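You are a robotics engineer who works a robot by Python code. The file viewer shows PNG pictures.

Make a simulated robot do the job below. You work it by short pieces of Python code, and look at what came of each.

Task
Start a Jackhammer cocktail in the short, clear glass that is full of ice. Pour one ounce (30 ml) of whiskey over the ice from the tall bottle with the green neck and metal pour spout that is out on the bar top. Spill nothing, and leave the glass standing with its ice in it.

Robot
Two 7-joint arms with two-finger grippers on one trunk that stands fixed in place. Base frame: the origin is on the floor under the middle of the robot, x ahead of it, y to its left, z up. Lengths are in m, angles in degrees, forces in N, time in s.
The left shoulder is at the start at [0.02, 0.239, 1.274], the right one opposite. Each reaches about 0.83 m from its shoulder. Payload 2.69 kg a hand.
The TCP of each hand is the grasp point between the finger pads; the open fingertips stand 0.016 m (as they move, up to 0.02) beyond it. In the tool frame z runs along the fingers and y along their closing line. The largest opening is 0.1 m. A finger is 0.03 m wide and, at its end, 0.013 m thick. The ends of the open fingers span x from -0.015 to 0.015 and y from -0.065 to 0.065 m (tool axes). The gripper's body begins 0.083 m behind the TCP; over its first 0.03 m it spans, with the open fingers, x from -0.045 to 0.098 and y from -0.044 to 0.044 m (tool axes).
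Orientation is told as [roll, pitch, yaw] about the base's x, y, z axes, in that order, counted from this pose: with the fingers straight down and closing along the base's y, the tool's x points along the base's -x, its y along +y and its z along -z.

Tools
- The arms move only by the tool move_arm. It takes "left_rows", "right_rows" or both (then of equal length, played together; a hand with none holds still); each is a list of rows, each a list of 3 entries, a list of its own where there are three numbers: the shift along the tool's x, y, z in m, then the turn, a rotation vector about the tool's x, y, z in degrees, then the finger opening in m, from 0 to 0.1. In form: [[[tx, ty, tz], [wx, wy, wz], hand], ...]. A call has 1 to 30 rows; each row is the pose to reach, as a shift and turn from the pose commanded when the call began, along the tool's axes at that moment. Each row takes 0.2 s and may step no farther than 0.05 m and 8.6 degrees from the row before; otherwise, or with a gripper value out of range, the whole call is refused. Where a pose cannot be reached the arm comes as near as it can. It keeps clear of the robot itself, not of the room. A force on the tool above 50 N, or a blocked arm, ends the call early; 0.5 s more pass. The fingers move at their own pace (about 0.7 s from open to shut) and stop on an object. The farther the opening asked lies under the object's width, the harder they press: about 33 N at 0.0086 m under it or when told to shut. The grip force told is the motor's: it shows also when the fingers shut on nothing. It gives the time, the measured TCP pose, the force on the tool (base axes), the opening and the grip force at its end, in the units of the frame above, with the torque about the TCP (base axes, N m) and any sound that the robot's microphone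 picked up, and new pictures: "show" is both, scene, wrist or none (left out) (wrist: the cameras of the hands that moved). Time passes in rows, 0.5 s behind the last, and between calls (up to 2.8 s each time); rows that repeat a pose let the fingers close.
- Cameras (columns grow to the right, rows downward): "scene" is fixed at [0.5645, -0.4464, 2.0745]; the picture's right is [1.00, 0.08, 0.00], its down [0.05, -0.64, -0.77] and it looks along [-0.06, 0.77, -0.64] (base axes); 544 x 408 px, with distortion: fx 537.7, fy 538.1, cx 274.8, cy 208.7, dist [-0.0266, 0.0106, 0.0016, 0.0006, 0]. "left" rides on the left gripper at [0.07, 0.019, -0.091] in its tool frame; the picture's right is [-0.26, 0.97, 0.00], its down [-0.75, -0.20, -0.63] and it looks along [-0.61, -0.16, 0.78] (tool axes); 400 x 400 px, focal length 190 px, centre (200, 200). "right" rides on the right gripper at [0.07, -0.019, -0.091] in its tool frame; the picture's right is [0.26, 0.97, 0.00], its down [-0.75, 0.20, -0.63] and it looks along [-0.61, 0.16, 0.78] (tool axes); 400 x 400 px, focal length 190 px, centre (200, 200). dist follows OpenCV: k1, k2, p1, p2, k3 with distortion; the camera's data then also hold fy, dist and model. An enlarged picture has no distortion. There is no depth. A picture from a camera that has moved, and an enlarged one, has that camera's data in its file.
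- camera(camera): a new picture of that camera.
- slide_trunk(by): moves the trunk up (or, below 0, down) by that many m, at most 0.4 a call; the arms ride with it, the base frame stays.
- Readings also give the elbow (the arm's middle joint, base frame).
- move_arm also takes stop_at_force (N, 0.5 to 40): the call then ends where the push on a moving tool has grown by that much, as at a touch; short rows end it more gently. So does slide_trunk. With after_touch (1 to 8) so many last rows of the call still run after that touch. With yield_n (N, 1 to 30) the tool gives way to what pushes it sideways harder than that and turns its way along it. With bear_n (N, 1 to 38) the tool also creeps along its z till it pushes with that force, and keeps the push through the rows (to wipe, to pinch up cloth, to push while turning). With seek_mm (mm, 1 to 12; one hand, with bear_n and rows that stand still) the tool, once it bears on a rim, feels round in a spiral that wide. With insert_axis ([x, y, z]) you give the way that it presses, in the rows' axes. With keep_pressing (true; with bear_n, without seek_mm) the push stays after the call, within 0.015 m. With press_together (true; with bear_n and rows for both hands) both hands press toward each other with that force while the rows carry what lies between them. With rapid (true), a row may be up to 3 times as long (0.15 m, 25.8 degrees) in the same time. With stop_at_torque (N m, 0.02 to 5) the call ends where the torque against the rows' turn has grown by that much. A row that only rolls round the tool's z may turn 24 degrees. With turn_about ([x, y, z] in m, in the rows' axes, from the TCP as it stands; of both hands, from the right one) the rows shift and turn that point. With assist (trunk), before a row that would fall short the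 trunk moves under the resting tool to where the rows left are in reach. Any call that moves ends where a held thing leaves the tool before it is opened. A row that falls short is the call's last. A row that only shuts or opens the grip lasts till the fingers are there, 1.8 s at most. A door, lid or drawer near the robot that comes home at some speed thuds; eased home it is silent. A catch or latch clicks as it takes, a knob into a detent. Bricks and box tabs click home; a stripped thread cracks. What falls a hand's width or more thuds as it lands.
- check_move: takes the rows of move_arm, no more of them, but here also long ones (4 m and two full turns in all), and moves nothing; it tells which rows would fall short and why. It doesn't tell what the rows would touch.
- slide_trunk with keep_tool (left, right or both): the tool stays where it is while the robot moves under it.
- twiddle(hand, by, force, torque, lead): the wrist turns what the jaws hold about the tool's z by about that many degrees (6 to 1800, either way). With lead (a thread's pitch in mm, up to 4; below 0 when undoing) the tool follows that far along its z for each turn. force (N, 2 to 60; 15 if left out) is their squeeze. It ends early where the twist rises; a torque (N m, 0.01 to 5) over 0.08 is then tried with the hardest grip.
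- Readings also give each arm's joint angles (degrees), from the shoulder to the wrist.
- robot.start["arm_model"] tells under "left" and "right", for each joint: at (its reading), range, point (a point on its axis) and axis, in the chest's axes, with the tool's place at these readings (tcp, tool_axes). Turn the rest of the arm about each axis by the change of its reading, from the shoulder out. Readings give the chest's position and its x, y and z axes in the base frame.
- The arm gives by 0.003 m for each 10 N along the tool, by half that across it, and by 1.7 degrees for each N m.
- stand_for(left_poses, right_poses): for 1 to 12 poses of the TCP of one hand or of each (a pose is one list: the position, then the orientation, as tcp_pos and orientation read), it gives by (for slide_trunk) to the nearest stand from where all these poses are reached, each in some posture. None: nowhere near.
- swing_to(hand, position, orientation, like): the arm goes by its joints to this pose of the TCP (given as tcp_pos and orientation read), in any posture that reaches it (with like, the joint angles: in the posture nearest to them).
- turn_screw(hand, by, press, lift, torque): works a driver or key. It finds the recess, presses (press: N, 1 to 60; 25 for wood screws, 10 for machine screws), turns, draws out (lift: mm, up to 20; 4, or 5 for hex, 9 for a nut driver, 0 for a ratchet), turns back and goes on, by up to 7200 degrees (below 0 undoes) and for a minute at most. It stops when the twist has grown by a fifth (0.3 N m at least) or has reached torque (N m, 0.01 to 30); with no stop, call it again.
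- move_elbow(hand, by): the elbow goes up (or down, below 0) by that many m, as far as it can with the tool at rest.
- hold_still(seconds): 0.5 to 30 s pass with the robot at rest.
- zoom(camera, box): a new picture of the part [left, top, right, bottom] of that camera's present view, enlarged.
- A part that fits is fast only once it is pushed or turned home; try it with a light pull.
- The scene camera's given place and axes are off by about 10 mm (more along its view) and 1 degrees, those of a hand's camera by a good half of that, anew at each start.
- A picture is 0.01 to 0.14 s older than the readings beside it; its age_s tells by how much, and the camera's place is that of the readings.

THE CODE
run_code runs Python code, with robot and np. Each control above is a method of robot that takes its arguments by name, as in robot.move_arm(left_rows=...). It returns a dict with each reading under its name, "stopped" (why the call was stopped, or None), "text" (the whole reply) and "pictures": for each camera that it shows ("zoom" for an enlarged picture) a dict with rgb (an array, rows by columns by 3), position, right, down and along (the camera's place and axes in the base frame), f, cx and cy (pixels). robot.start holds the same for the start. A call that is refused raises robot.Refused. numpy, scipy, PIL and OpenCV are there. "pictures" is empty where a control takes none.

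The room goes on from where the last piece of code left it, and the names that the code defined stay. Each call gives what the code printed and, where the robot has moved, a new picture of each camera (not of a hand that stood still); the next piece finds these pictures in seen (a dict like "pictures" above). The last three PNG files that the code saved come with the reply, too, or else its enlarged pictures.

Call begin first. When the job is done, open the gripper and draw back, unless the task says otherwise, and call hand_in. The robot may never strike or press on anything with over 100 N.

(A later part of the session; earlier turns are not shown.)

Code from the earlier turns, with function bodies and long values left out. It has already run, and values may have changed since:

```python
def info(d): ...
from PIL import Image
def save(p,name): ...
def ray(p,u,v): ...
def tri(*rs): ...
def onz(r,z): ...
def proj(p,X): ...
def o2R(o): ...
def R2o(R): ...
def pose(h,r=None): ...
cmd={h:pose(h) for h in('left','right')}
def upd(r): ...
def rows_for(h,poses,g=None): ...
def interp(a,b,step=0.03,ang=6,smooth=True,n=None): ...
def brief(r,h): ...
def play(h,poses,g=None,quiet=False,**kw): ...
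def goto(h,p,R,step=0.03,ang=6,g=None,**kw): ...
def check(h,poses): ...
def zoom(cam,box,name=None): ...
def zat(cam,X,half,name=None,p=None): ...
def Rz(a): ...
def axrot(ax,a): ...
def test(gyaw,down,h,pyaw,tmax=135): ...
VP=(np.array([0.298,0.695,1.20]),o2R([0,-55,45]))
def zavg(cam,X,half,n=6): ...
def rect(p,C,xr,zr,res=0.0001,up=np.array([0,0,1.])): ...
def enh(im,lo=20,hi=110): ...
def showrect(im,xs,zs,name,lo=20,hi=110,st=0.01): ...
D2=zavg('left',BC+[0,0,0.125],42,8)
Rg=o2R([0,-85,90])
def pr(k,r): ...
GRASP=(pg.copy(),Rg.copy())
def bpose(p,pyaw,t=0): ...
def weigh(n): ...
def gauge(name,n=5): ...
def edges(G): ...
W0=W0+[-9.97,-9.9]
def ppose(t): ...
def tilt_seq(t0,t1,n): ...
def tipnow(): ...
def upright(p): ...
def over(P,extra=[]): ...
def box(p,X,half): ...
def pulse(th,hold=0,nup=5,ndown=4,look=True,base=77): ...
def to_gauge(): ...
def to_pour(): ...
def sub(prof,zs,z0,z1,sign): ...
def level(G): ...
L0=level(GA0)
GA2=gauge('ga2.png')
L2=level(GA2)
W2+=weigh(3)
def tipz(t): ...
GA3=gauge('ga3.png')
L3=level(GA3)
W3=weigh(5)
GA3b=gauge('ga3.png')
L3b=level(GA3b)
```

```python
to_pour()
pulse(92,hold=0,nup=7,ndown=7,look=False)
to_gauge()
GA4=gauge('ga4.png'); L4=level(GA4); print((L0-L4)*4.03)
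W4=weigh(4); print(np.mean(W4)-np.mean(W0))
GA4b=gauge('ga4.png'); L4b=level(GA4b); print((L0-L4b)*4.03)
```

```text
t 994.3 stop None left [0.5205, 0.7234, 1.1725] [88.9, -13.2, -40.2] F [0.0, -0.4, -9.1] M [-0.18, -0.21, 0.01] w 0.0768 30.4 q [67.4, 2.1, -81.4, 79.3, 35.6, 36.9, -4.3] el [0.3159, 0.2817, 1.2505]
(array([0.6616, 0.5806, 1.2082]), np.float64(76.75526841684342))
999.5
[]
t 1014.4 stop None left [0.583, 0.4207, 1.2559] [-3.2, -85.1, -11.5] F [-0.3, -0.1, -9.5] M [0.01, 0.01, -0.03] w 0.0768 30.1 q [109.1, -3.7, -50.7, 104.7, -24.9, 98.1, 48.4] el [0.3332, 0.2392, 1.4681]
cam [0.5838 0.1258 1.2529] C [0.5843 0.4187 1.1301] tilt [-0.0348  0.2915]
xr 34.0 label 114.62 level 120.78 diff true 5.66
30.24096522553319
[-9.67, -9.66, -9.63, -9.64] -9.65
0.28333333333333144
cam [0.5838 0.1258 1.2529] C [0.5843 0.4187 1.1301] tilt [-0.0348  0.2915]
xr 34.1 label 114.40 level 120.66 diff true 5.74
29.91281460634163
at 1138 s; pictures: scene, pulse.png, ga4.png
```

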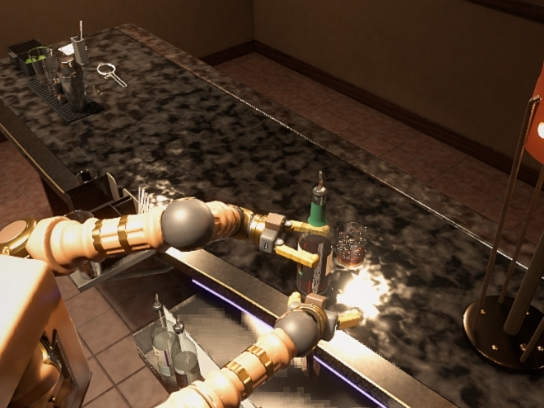

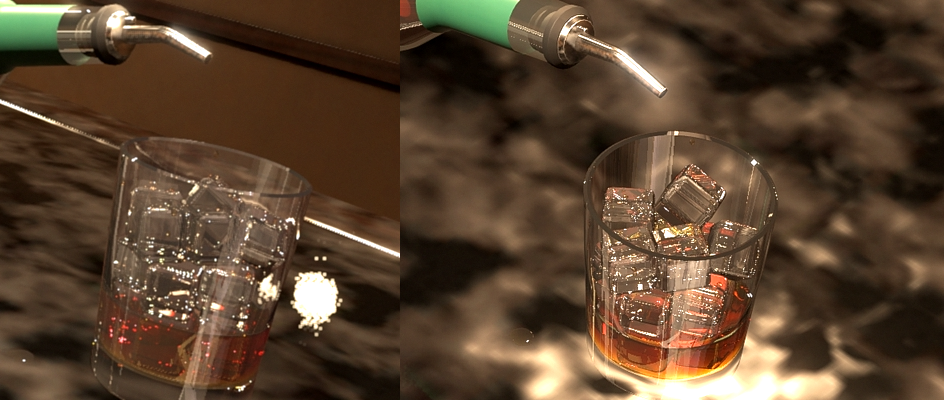

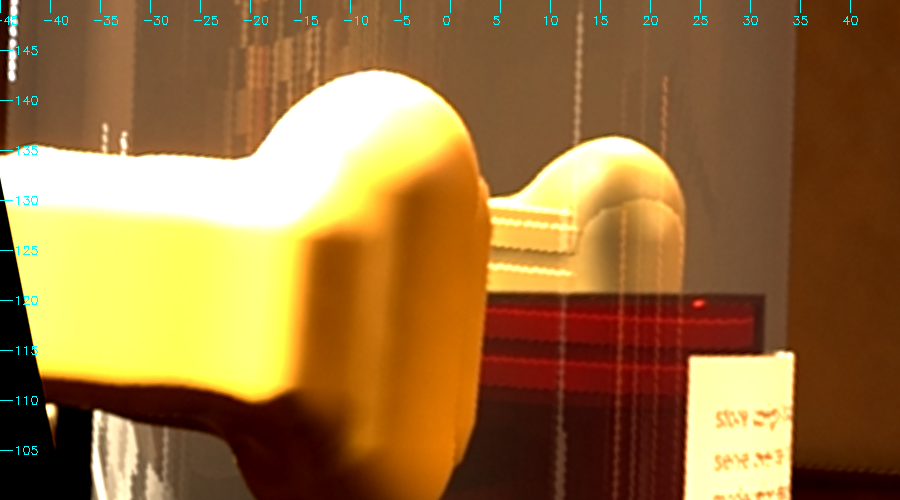

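```python
r=goto('left',*bpose([0.50,0.68,1.27],-45),step=0.015,ang=4)
pg=GRASP[0]+[0.001,0,0]
r=goto('left',pg+[0,0,0.06],Rg,step=0.015,ang=4)
r=goto('left',pg+[0,0,0.014],Rg,step=0.008)
for dz in np.arange(12,-6,-1.5):
    r=play('left',[(pg+[0,0,dz/1000],Rg)]*4,quiet=True); pr(dz,r)
    if r['left_mean force'][2]>-1.5: break
brief(r,'left')
```

```text
t 1145.1 stop None left [0.4984, 0.6799, 1.2701] [-4.9, -85.1, 49.7] F [0.0, -0.4, -9.1] M [0.03, -0.01, -0.01] w 0.0768 29.7 q [111.5, 6.6, -53.8, 101.9, 7.3, 57.5, 45.0] el [0.3216, 0.3012, 1.4791]
t 1150.0 stop None left [0.3723, 0.774, 1.2555] [-2.5, -84.9, 93.6] F [-0.1, -0.3, -10.1] M [0.02, 0.03, 0.0] w 0.0768 30.3 q [93.0, 3.6, -70.4, 90.9, 76.9, 15.0, 10.8] el [0.3413, 0.285, 1.3796]
t 1152.3 stop None left [0.372, 0.7747, 1.2079] [0.1, -84.8, 90.8] F [0.6, 0.8, -9.6] M [0.02, 0.0, 0.02] w 0.0768 30.3 q [85.3, 4.1, -69.3, 87.2, 86.2, 15.6, 8.3] el [0.3395, 0.2898, 1.3398]
12.0 [0.3724, 0.7741, 1.2062] [0.04, -0.18, -9.45] [0.01, -0.01, -0.01] 0.0768 29.9
10.5 [0.3715, 0.7724, 1.2058] [-0.08, -0.08, -9.78] [0.04, 0.05, 0.03] 0.0768 30.4
9.0 [0.3719, 0.7743, 1.203] [0.39, -0.01, -9.57] [0.01, 0.02, 0.03] 0.0768 30.2
7.5 [0.3719, 0.7735, 1.2016] [0.34, -0.22, -9.58] [0.0, 0.0, 0.02] 0.0768 29.9
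6.0 [0.3722, 0.7735, 1.1995] [0.19, -0.14, -9.66] [-0.02, 0.02, 0.01] 0.0768 30.3
4.5 [0.3733, 0.7725, 1.198] [0.06, -0.02, -9.71] [0.02, -0.02, 0.02] 0.0768 30.0
3.0 [0.3714, 0.7723, 1.1967] [-0.04, -0.14, -9.55] [0.02, 0.03, -0.01] 0.0768 30.2
1.5 [0.3723, 0.7737, 1.1964] [0.23, -0.13, -7.21] [0.09, -0.08, 0.01] 0.0768 30.0
0.0 [0.3737, 0.7721, 1.1968] [1.81, -0.26, -2.68] [0.18, -0.3, -0.05] 0.0768 29.7
-1.5 [0.373, 0.7711, 1.1962] [2.63, -0.56, 0.93] [0.23, -0.41, -0.09] 0.0768 30.0
t 1161.6 stop None left [0.373, 0.7711, 1.1962] [1.8, -85.4, 88.8] F [2.4, -1.3, 1.7] M [0.23, -0.41, -0.09] w 0.0768 30.0 q [84.0, 4.4, -68.0, 86.1, 87.8, 17.3, 7.5] el [0.3363, 0.2917, 1.3312]
at 1162 s; pictures: scene, left
```

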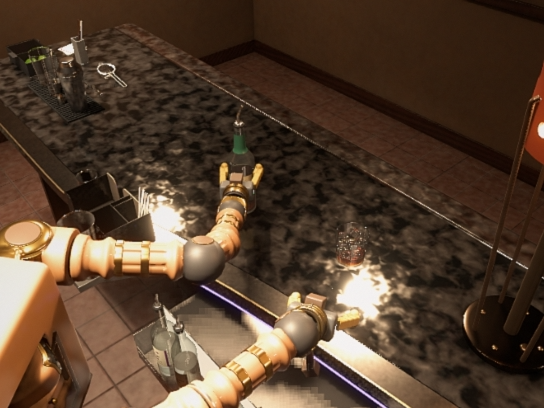

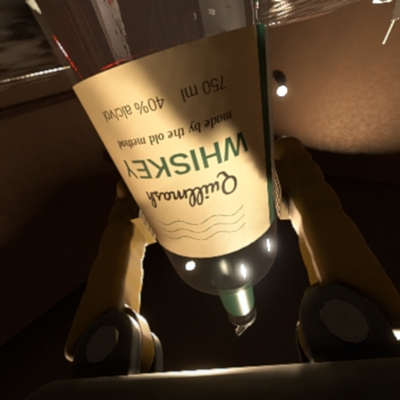

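```python
for g in (0.074,0.079,0.084,0.1):
    r=play('left',[cmd['left']]*4,g=g); print(r['left_mean force'])
p=cmd['left'][0].copy()
r=goto('left',p-0.11*Rg[:,2]+[0,0,0.01],Rg,step=0.012,show='wrist')
G8=zoom('scene',[190,100,290,225],'g8.png')
```

```text
t 1163.0 stop None left [0.3725, 0.7712, 1.1964] [3.1, -85.4, 87.7] F [-0.7, -3.1, -3.3] M [0.02, 0.09, 0.01] w 0.0768 8.3 q [86.1, 5.0, -66.2, 86.4, 86.6, 19.2, 6.3] el [0.3375, 0.2948, 1.3398]
[0.96, -1.1, -1.73]
t 1165.6 stop None left [0.3727, 0.7712, 1.1959] [-2.9, -85.2, 93.3] F [0.4, -0.3, -1.0] M [-0.03, 0.01, 0.01] w 0.0787 0.1 q [87.5, 5.9, -63.9, 86.2, 83.8, 21.2, 7.6] el [0.3375, 0.2951, 1.3514]
[-0.08, -0.18, -0.78]
t 1166.8 stop None left [0.3727, 0.7715, 1.1959] [-2.2, -85.1, 93.0] F [0.0, 0.1, -0.1] M [0.02, 0.02, 0.0] w 0.084 0.0 q [87.8, 6.1, -63.6, 85.9, 85.1, 21.3, 5.9] el [0.3392, 0.2985, 1.3528]
[-0.09, 0.19, -0.11]
t 1168.0 stop None left [0.3726, 0.771, 1.1957] [-1.4, -85.0, 92.1] F [-0.3, 0.1, -0.4] M [0.0, 0.0, -0.02] w 0.1002 0.1 q [87.8, 6.0, -63.7, 86.1, 84.6, 21.2, 6.5] el [0.3355, 0.3015, 1.3534]
[0.12, -0.17, -0.03]
t 1171.5 stop None left [0.371, 0.6636, 1.2127] [-1.3, -85.0, 92.0] F [0.1, -0.3, 0.4] M [-0.02, 0.03, 0.0] w 0.1002 0.0 q [92.9, -11.8, -60.2, 105.2, 86.7, 24.0, 8.5] el [0.3417, 0.1989, 1.3821]
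at 1171 s; pictures: scene, left, g8.png
```

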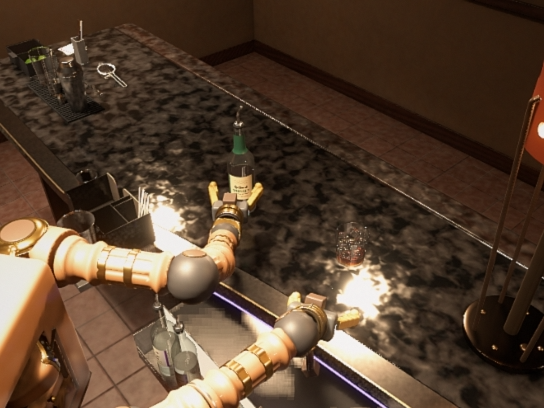

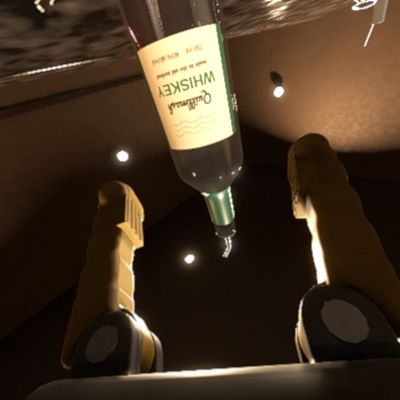

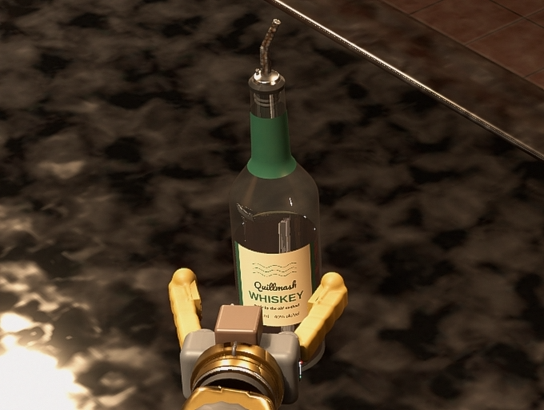

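```python
r=goto('right',[0.56,0.08,1.42],o2R([0,-30,45]))
r=goto('right',[0.42,-0.15,1.48],o2R([0,0,0]))
way=[(np.array([0.33,0.64,1.25]),o2R([0,-65,70])),(np.array([0.30,0.66,1.23]),o2R([0,-58,55])),VP]
c=check('left',way)
if 'every row' in c['text']:
    for w in way: r=goto('left',*w,step=0.02,ang=4)
    BC0=np.array([0.3695,0.772,1.07])
    D5=zavg('left',BC0+[0,0,0.125],42,8)
    a,xs,zs=rect(D2,BC0,(-0.045,0.0),(0.105,0.145)); showrect(a,xs,zs,'a.png',st=0.005)
    b,xs,zs=rect(D5,BC0,(-0.045,0.0),(0.105,0.145)); showrect(b,xs,zs,'b.png',st=0.005)
    Image.fromarray(np.hstack([np.array(Image.open('a.png')),np.array(Image.open('b.png'))])).save('ab.png')
    print(D2['position'],D5['position'])
```

```text
t 1174.7 stop None right [0.5596, 0.0784, 1.4233] [0.4, -30.1, 44.8] F [0.0, 0.3, 0.3] M [0.04, -0.03, 0.04] w 0.1 0.0 q [138.8, -2.2, 51.3, 66.4, -31.6, -53.7, 2.7] el [0.2476, -0.2045, 1.6107]
t 1178.2 stop None right [0.4212, -0.1497, 1.4804] [0.2, 0.1, -0.1] F [-0.1, 0.6, 0.3] M [0.03, 0.01, 0.0] w 0.1 0.0 q [163.7, 14.0, 34.1, 86.7, -20.8, -86.3, 32.0] el [0.1304, -0.3023, 1.6795]
every row is in reach
t 1181.7 stop None left [0.3289, 0.6395, 1.2487] [-0.6, -64.8, 70.3] F [0.9, 1.0, -0.6] M [0.04, 0.0, -0.02] w 0.1002 0.0 q [130.3, 3.3, -51.7, 129.4, 9.6, 41.1, 37.6] el [0.2772, 0.2796, 1.5726]
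t 1183.7 stop None left [0.2996, 0.66, 1.23] [-1.0, -58.0, 55.7] F [0.0, 0.0, -0.5] M [0.02, 0.01, 0.0] w 0.1002 0.1 q [140.2, 19.8, -59.0, 128.8, -20.3, 50.1, 34.4] el [0.2196, 0.3723, 1.5989]
t 1185.0 stop None left [0.2959, 0.6944, 1.2003] [-0.7, -55.1, 45.7] F [0.3, -0.7, 0.0] M [0.0, -0.04, 0.01] w 0.1002 0.1 q [141.5, 31.3, -62.0, 118.5, -37.2, 50.6, 34.5] el [0.1936, 0.4311, 1.5795]
[0.2007 0.6246 1.1943] [0.2017 0.6244 1.195 ]
at 1185 s; pictures: scene, right, left, a.png, b.png, ab.png
```

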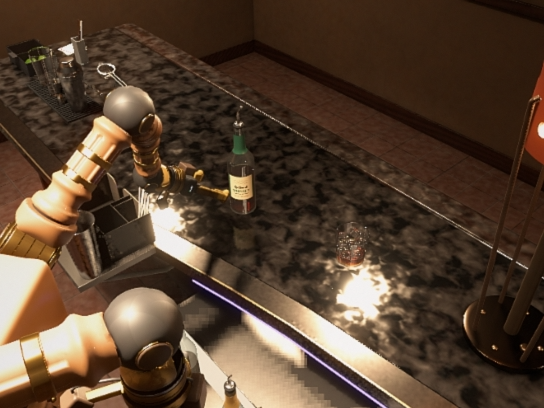

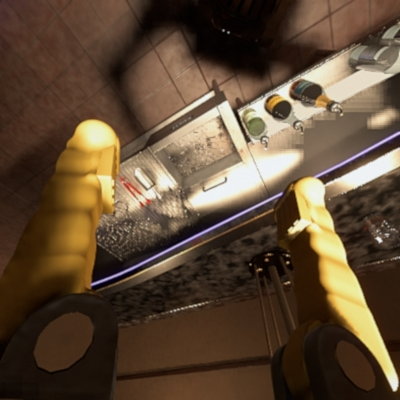

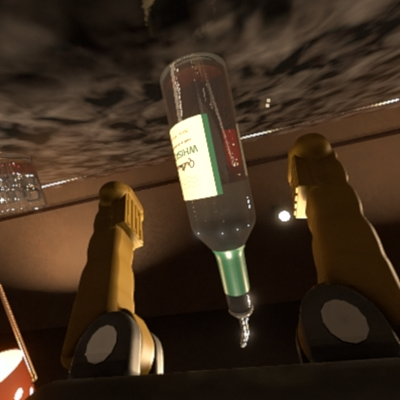

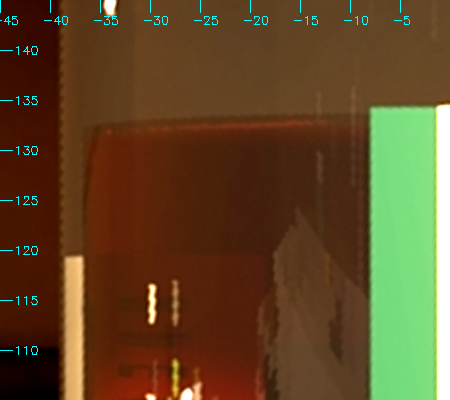

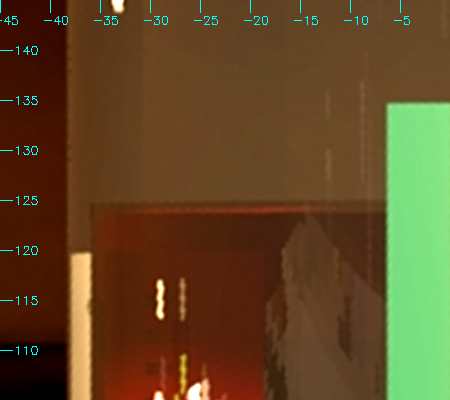

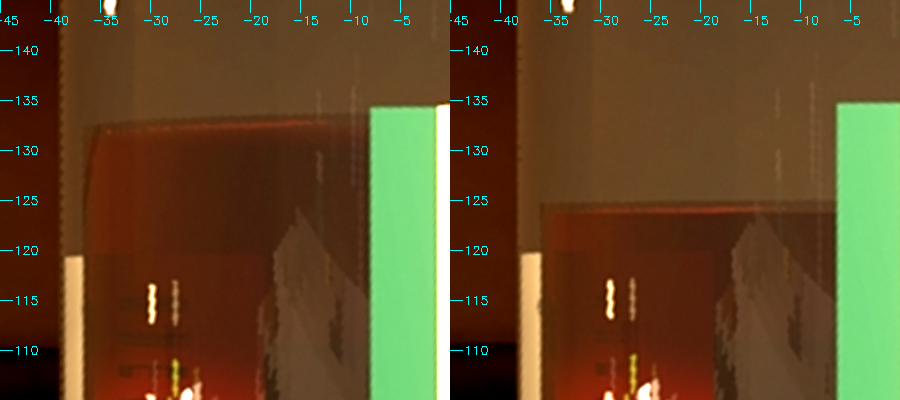

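```python
r=goto('left',[0.27,0.62,1.34],o2R([0,-45,45]),step=0.02)
r=goto('left',[0.30,0.52,1.48],o2R([0,-20,30]),step=0.025,show='wrist')
zoom('scene',[310,205,395,290],'end1.png'); zoom('scene',[220,130,440,320],'end2.png');
```

```text
t 1188.0 stop None left [0.2675, 0.6202, 1.3392] [-0.4, -45.3, 45.5] F [-0.6, 0.4, -0.2] M [-0.02, 0.0, -0.01] w 0.1002 0.1 q [155.7, 2.7, -76.6, 129.0, -78.9, 38.8, 73.5] el [0.1593, 0.2822, 1.6717]
t 1190.9 stop None left [0.2973, 0.521, 1.4786] [-0.2, -20.3, 30.1] F [0.5, -0.2, -0.6] M [-0.01, -0.01, 0.04] w 0.1002 0.0 q [150.7, -14.2, -86.6, 104.5, -131.4, 77.5, 120.6] el [0.1761, 0.1901, 1.6582]
at 1191 s; pictures: scene, left, end1.png, end2.png
```

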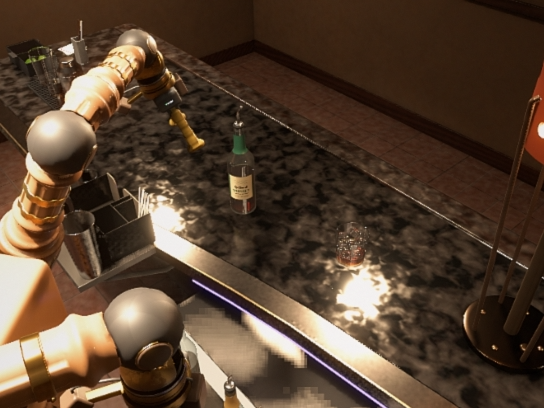

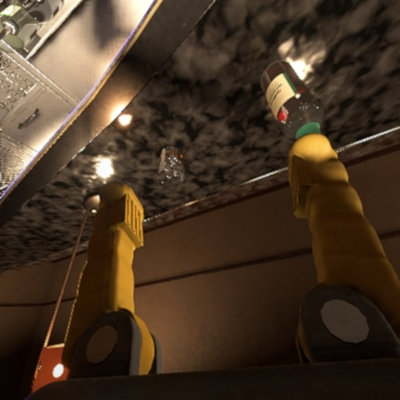

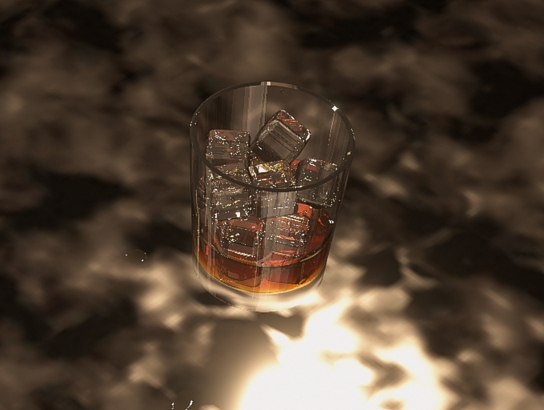

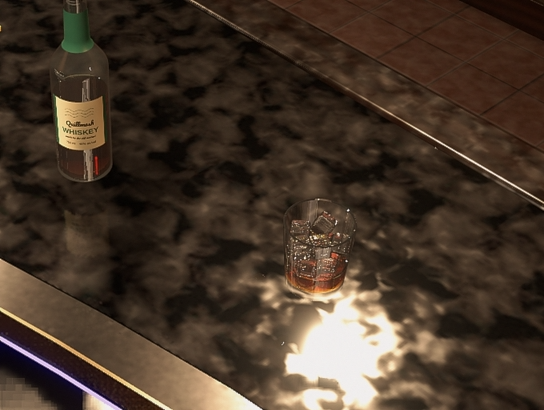

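```python
a=zoom('scene',[290,240,380,308]); b=zoom('scene',[280,190,370,258]); c=zoom('scene',[345,215,435,283])
for n,p in zip('abc',(a,b,c)):
    Image.fromarray(enh(np.asarray(p['rgb'],float),5,190)).resize((1088,820),Image.BICUBIC).save('drop_'+n+'.png')
```

```text
at 1191 s; pictures: drop_a.png, drop_b.png, drop_c.png
```

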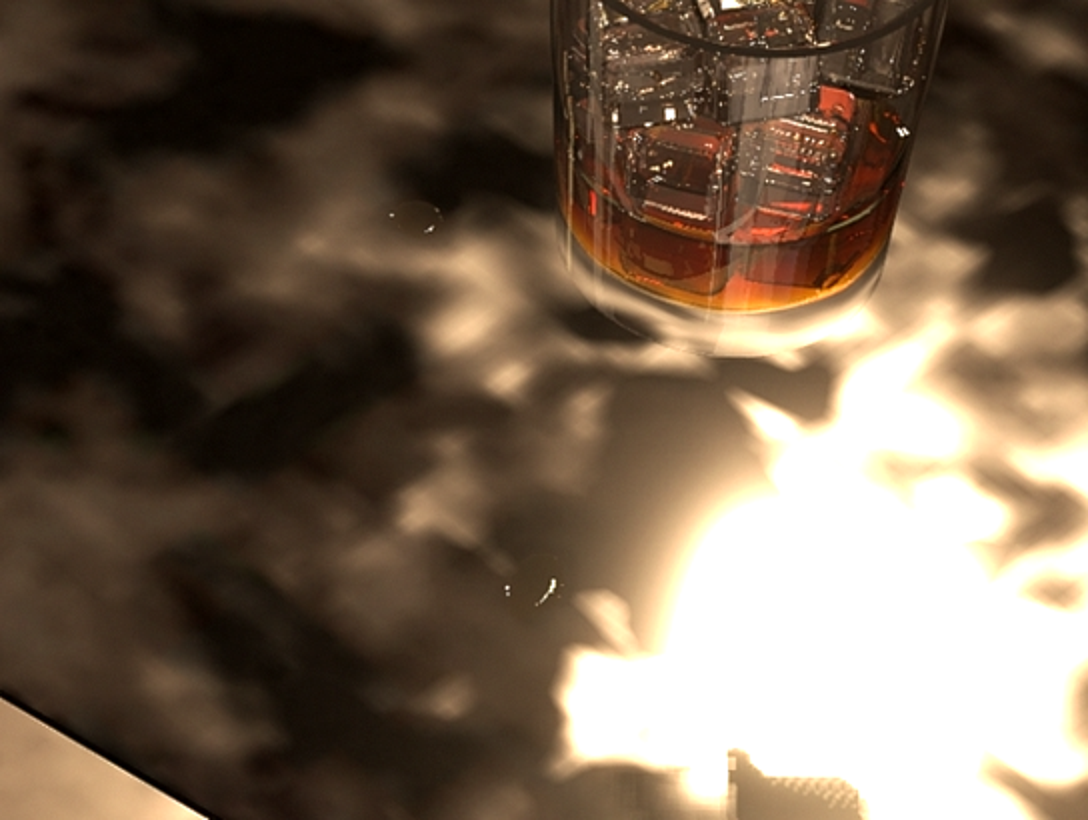

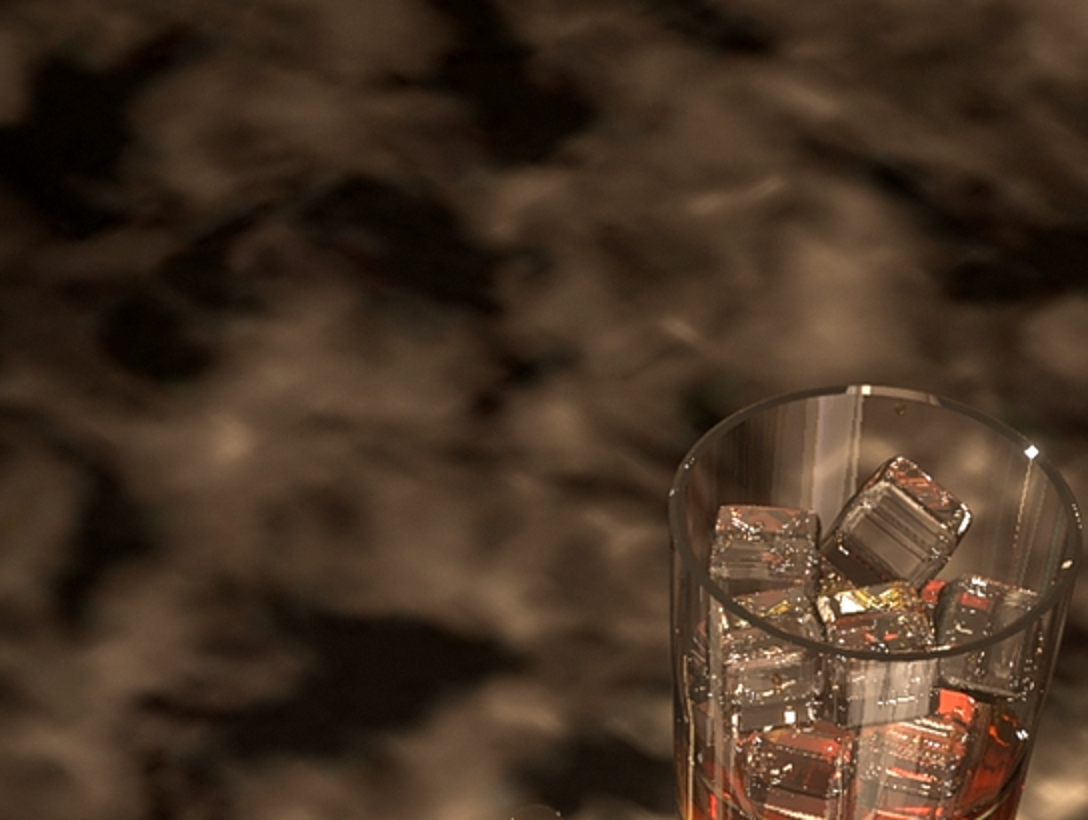

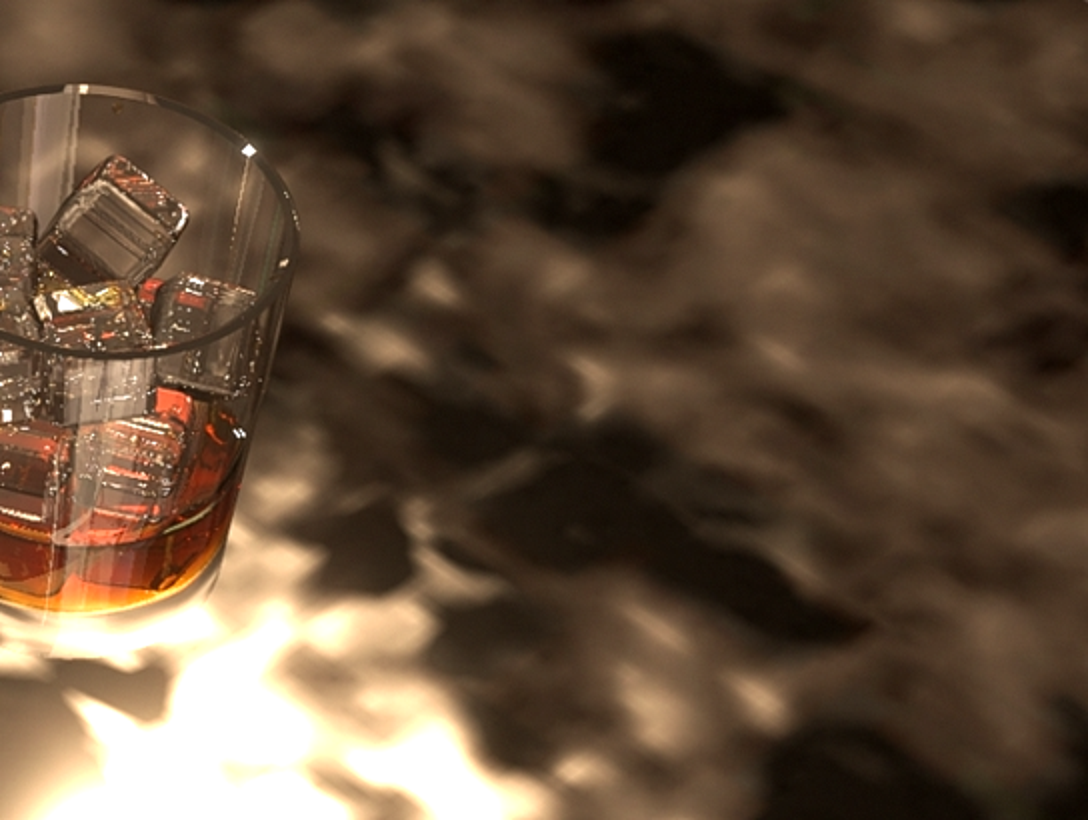

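Request:
hand_in()

```text
Handed in.
```

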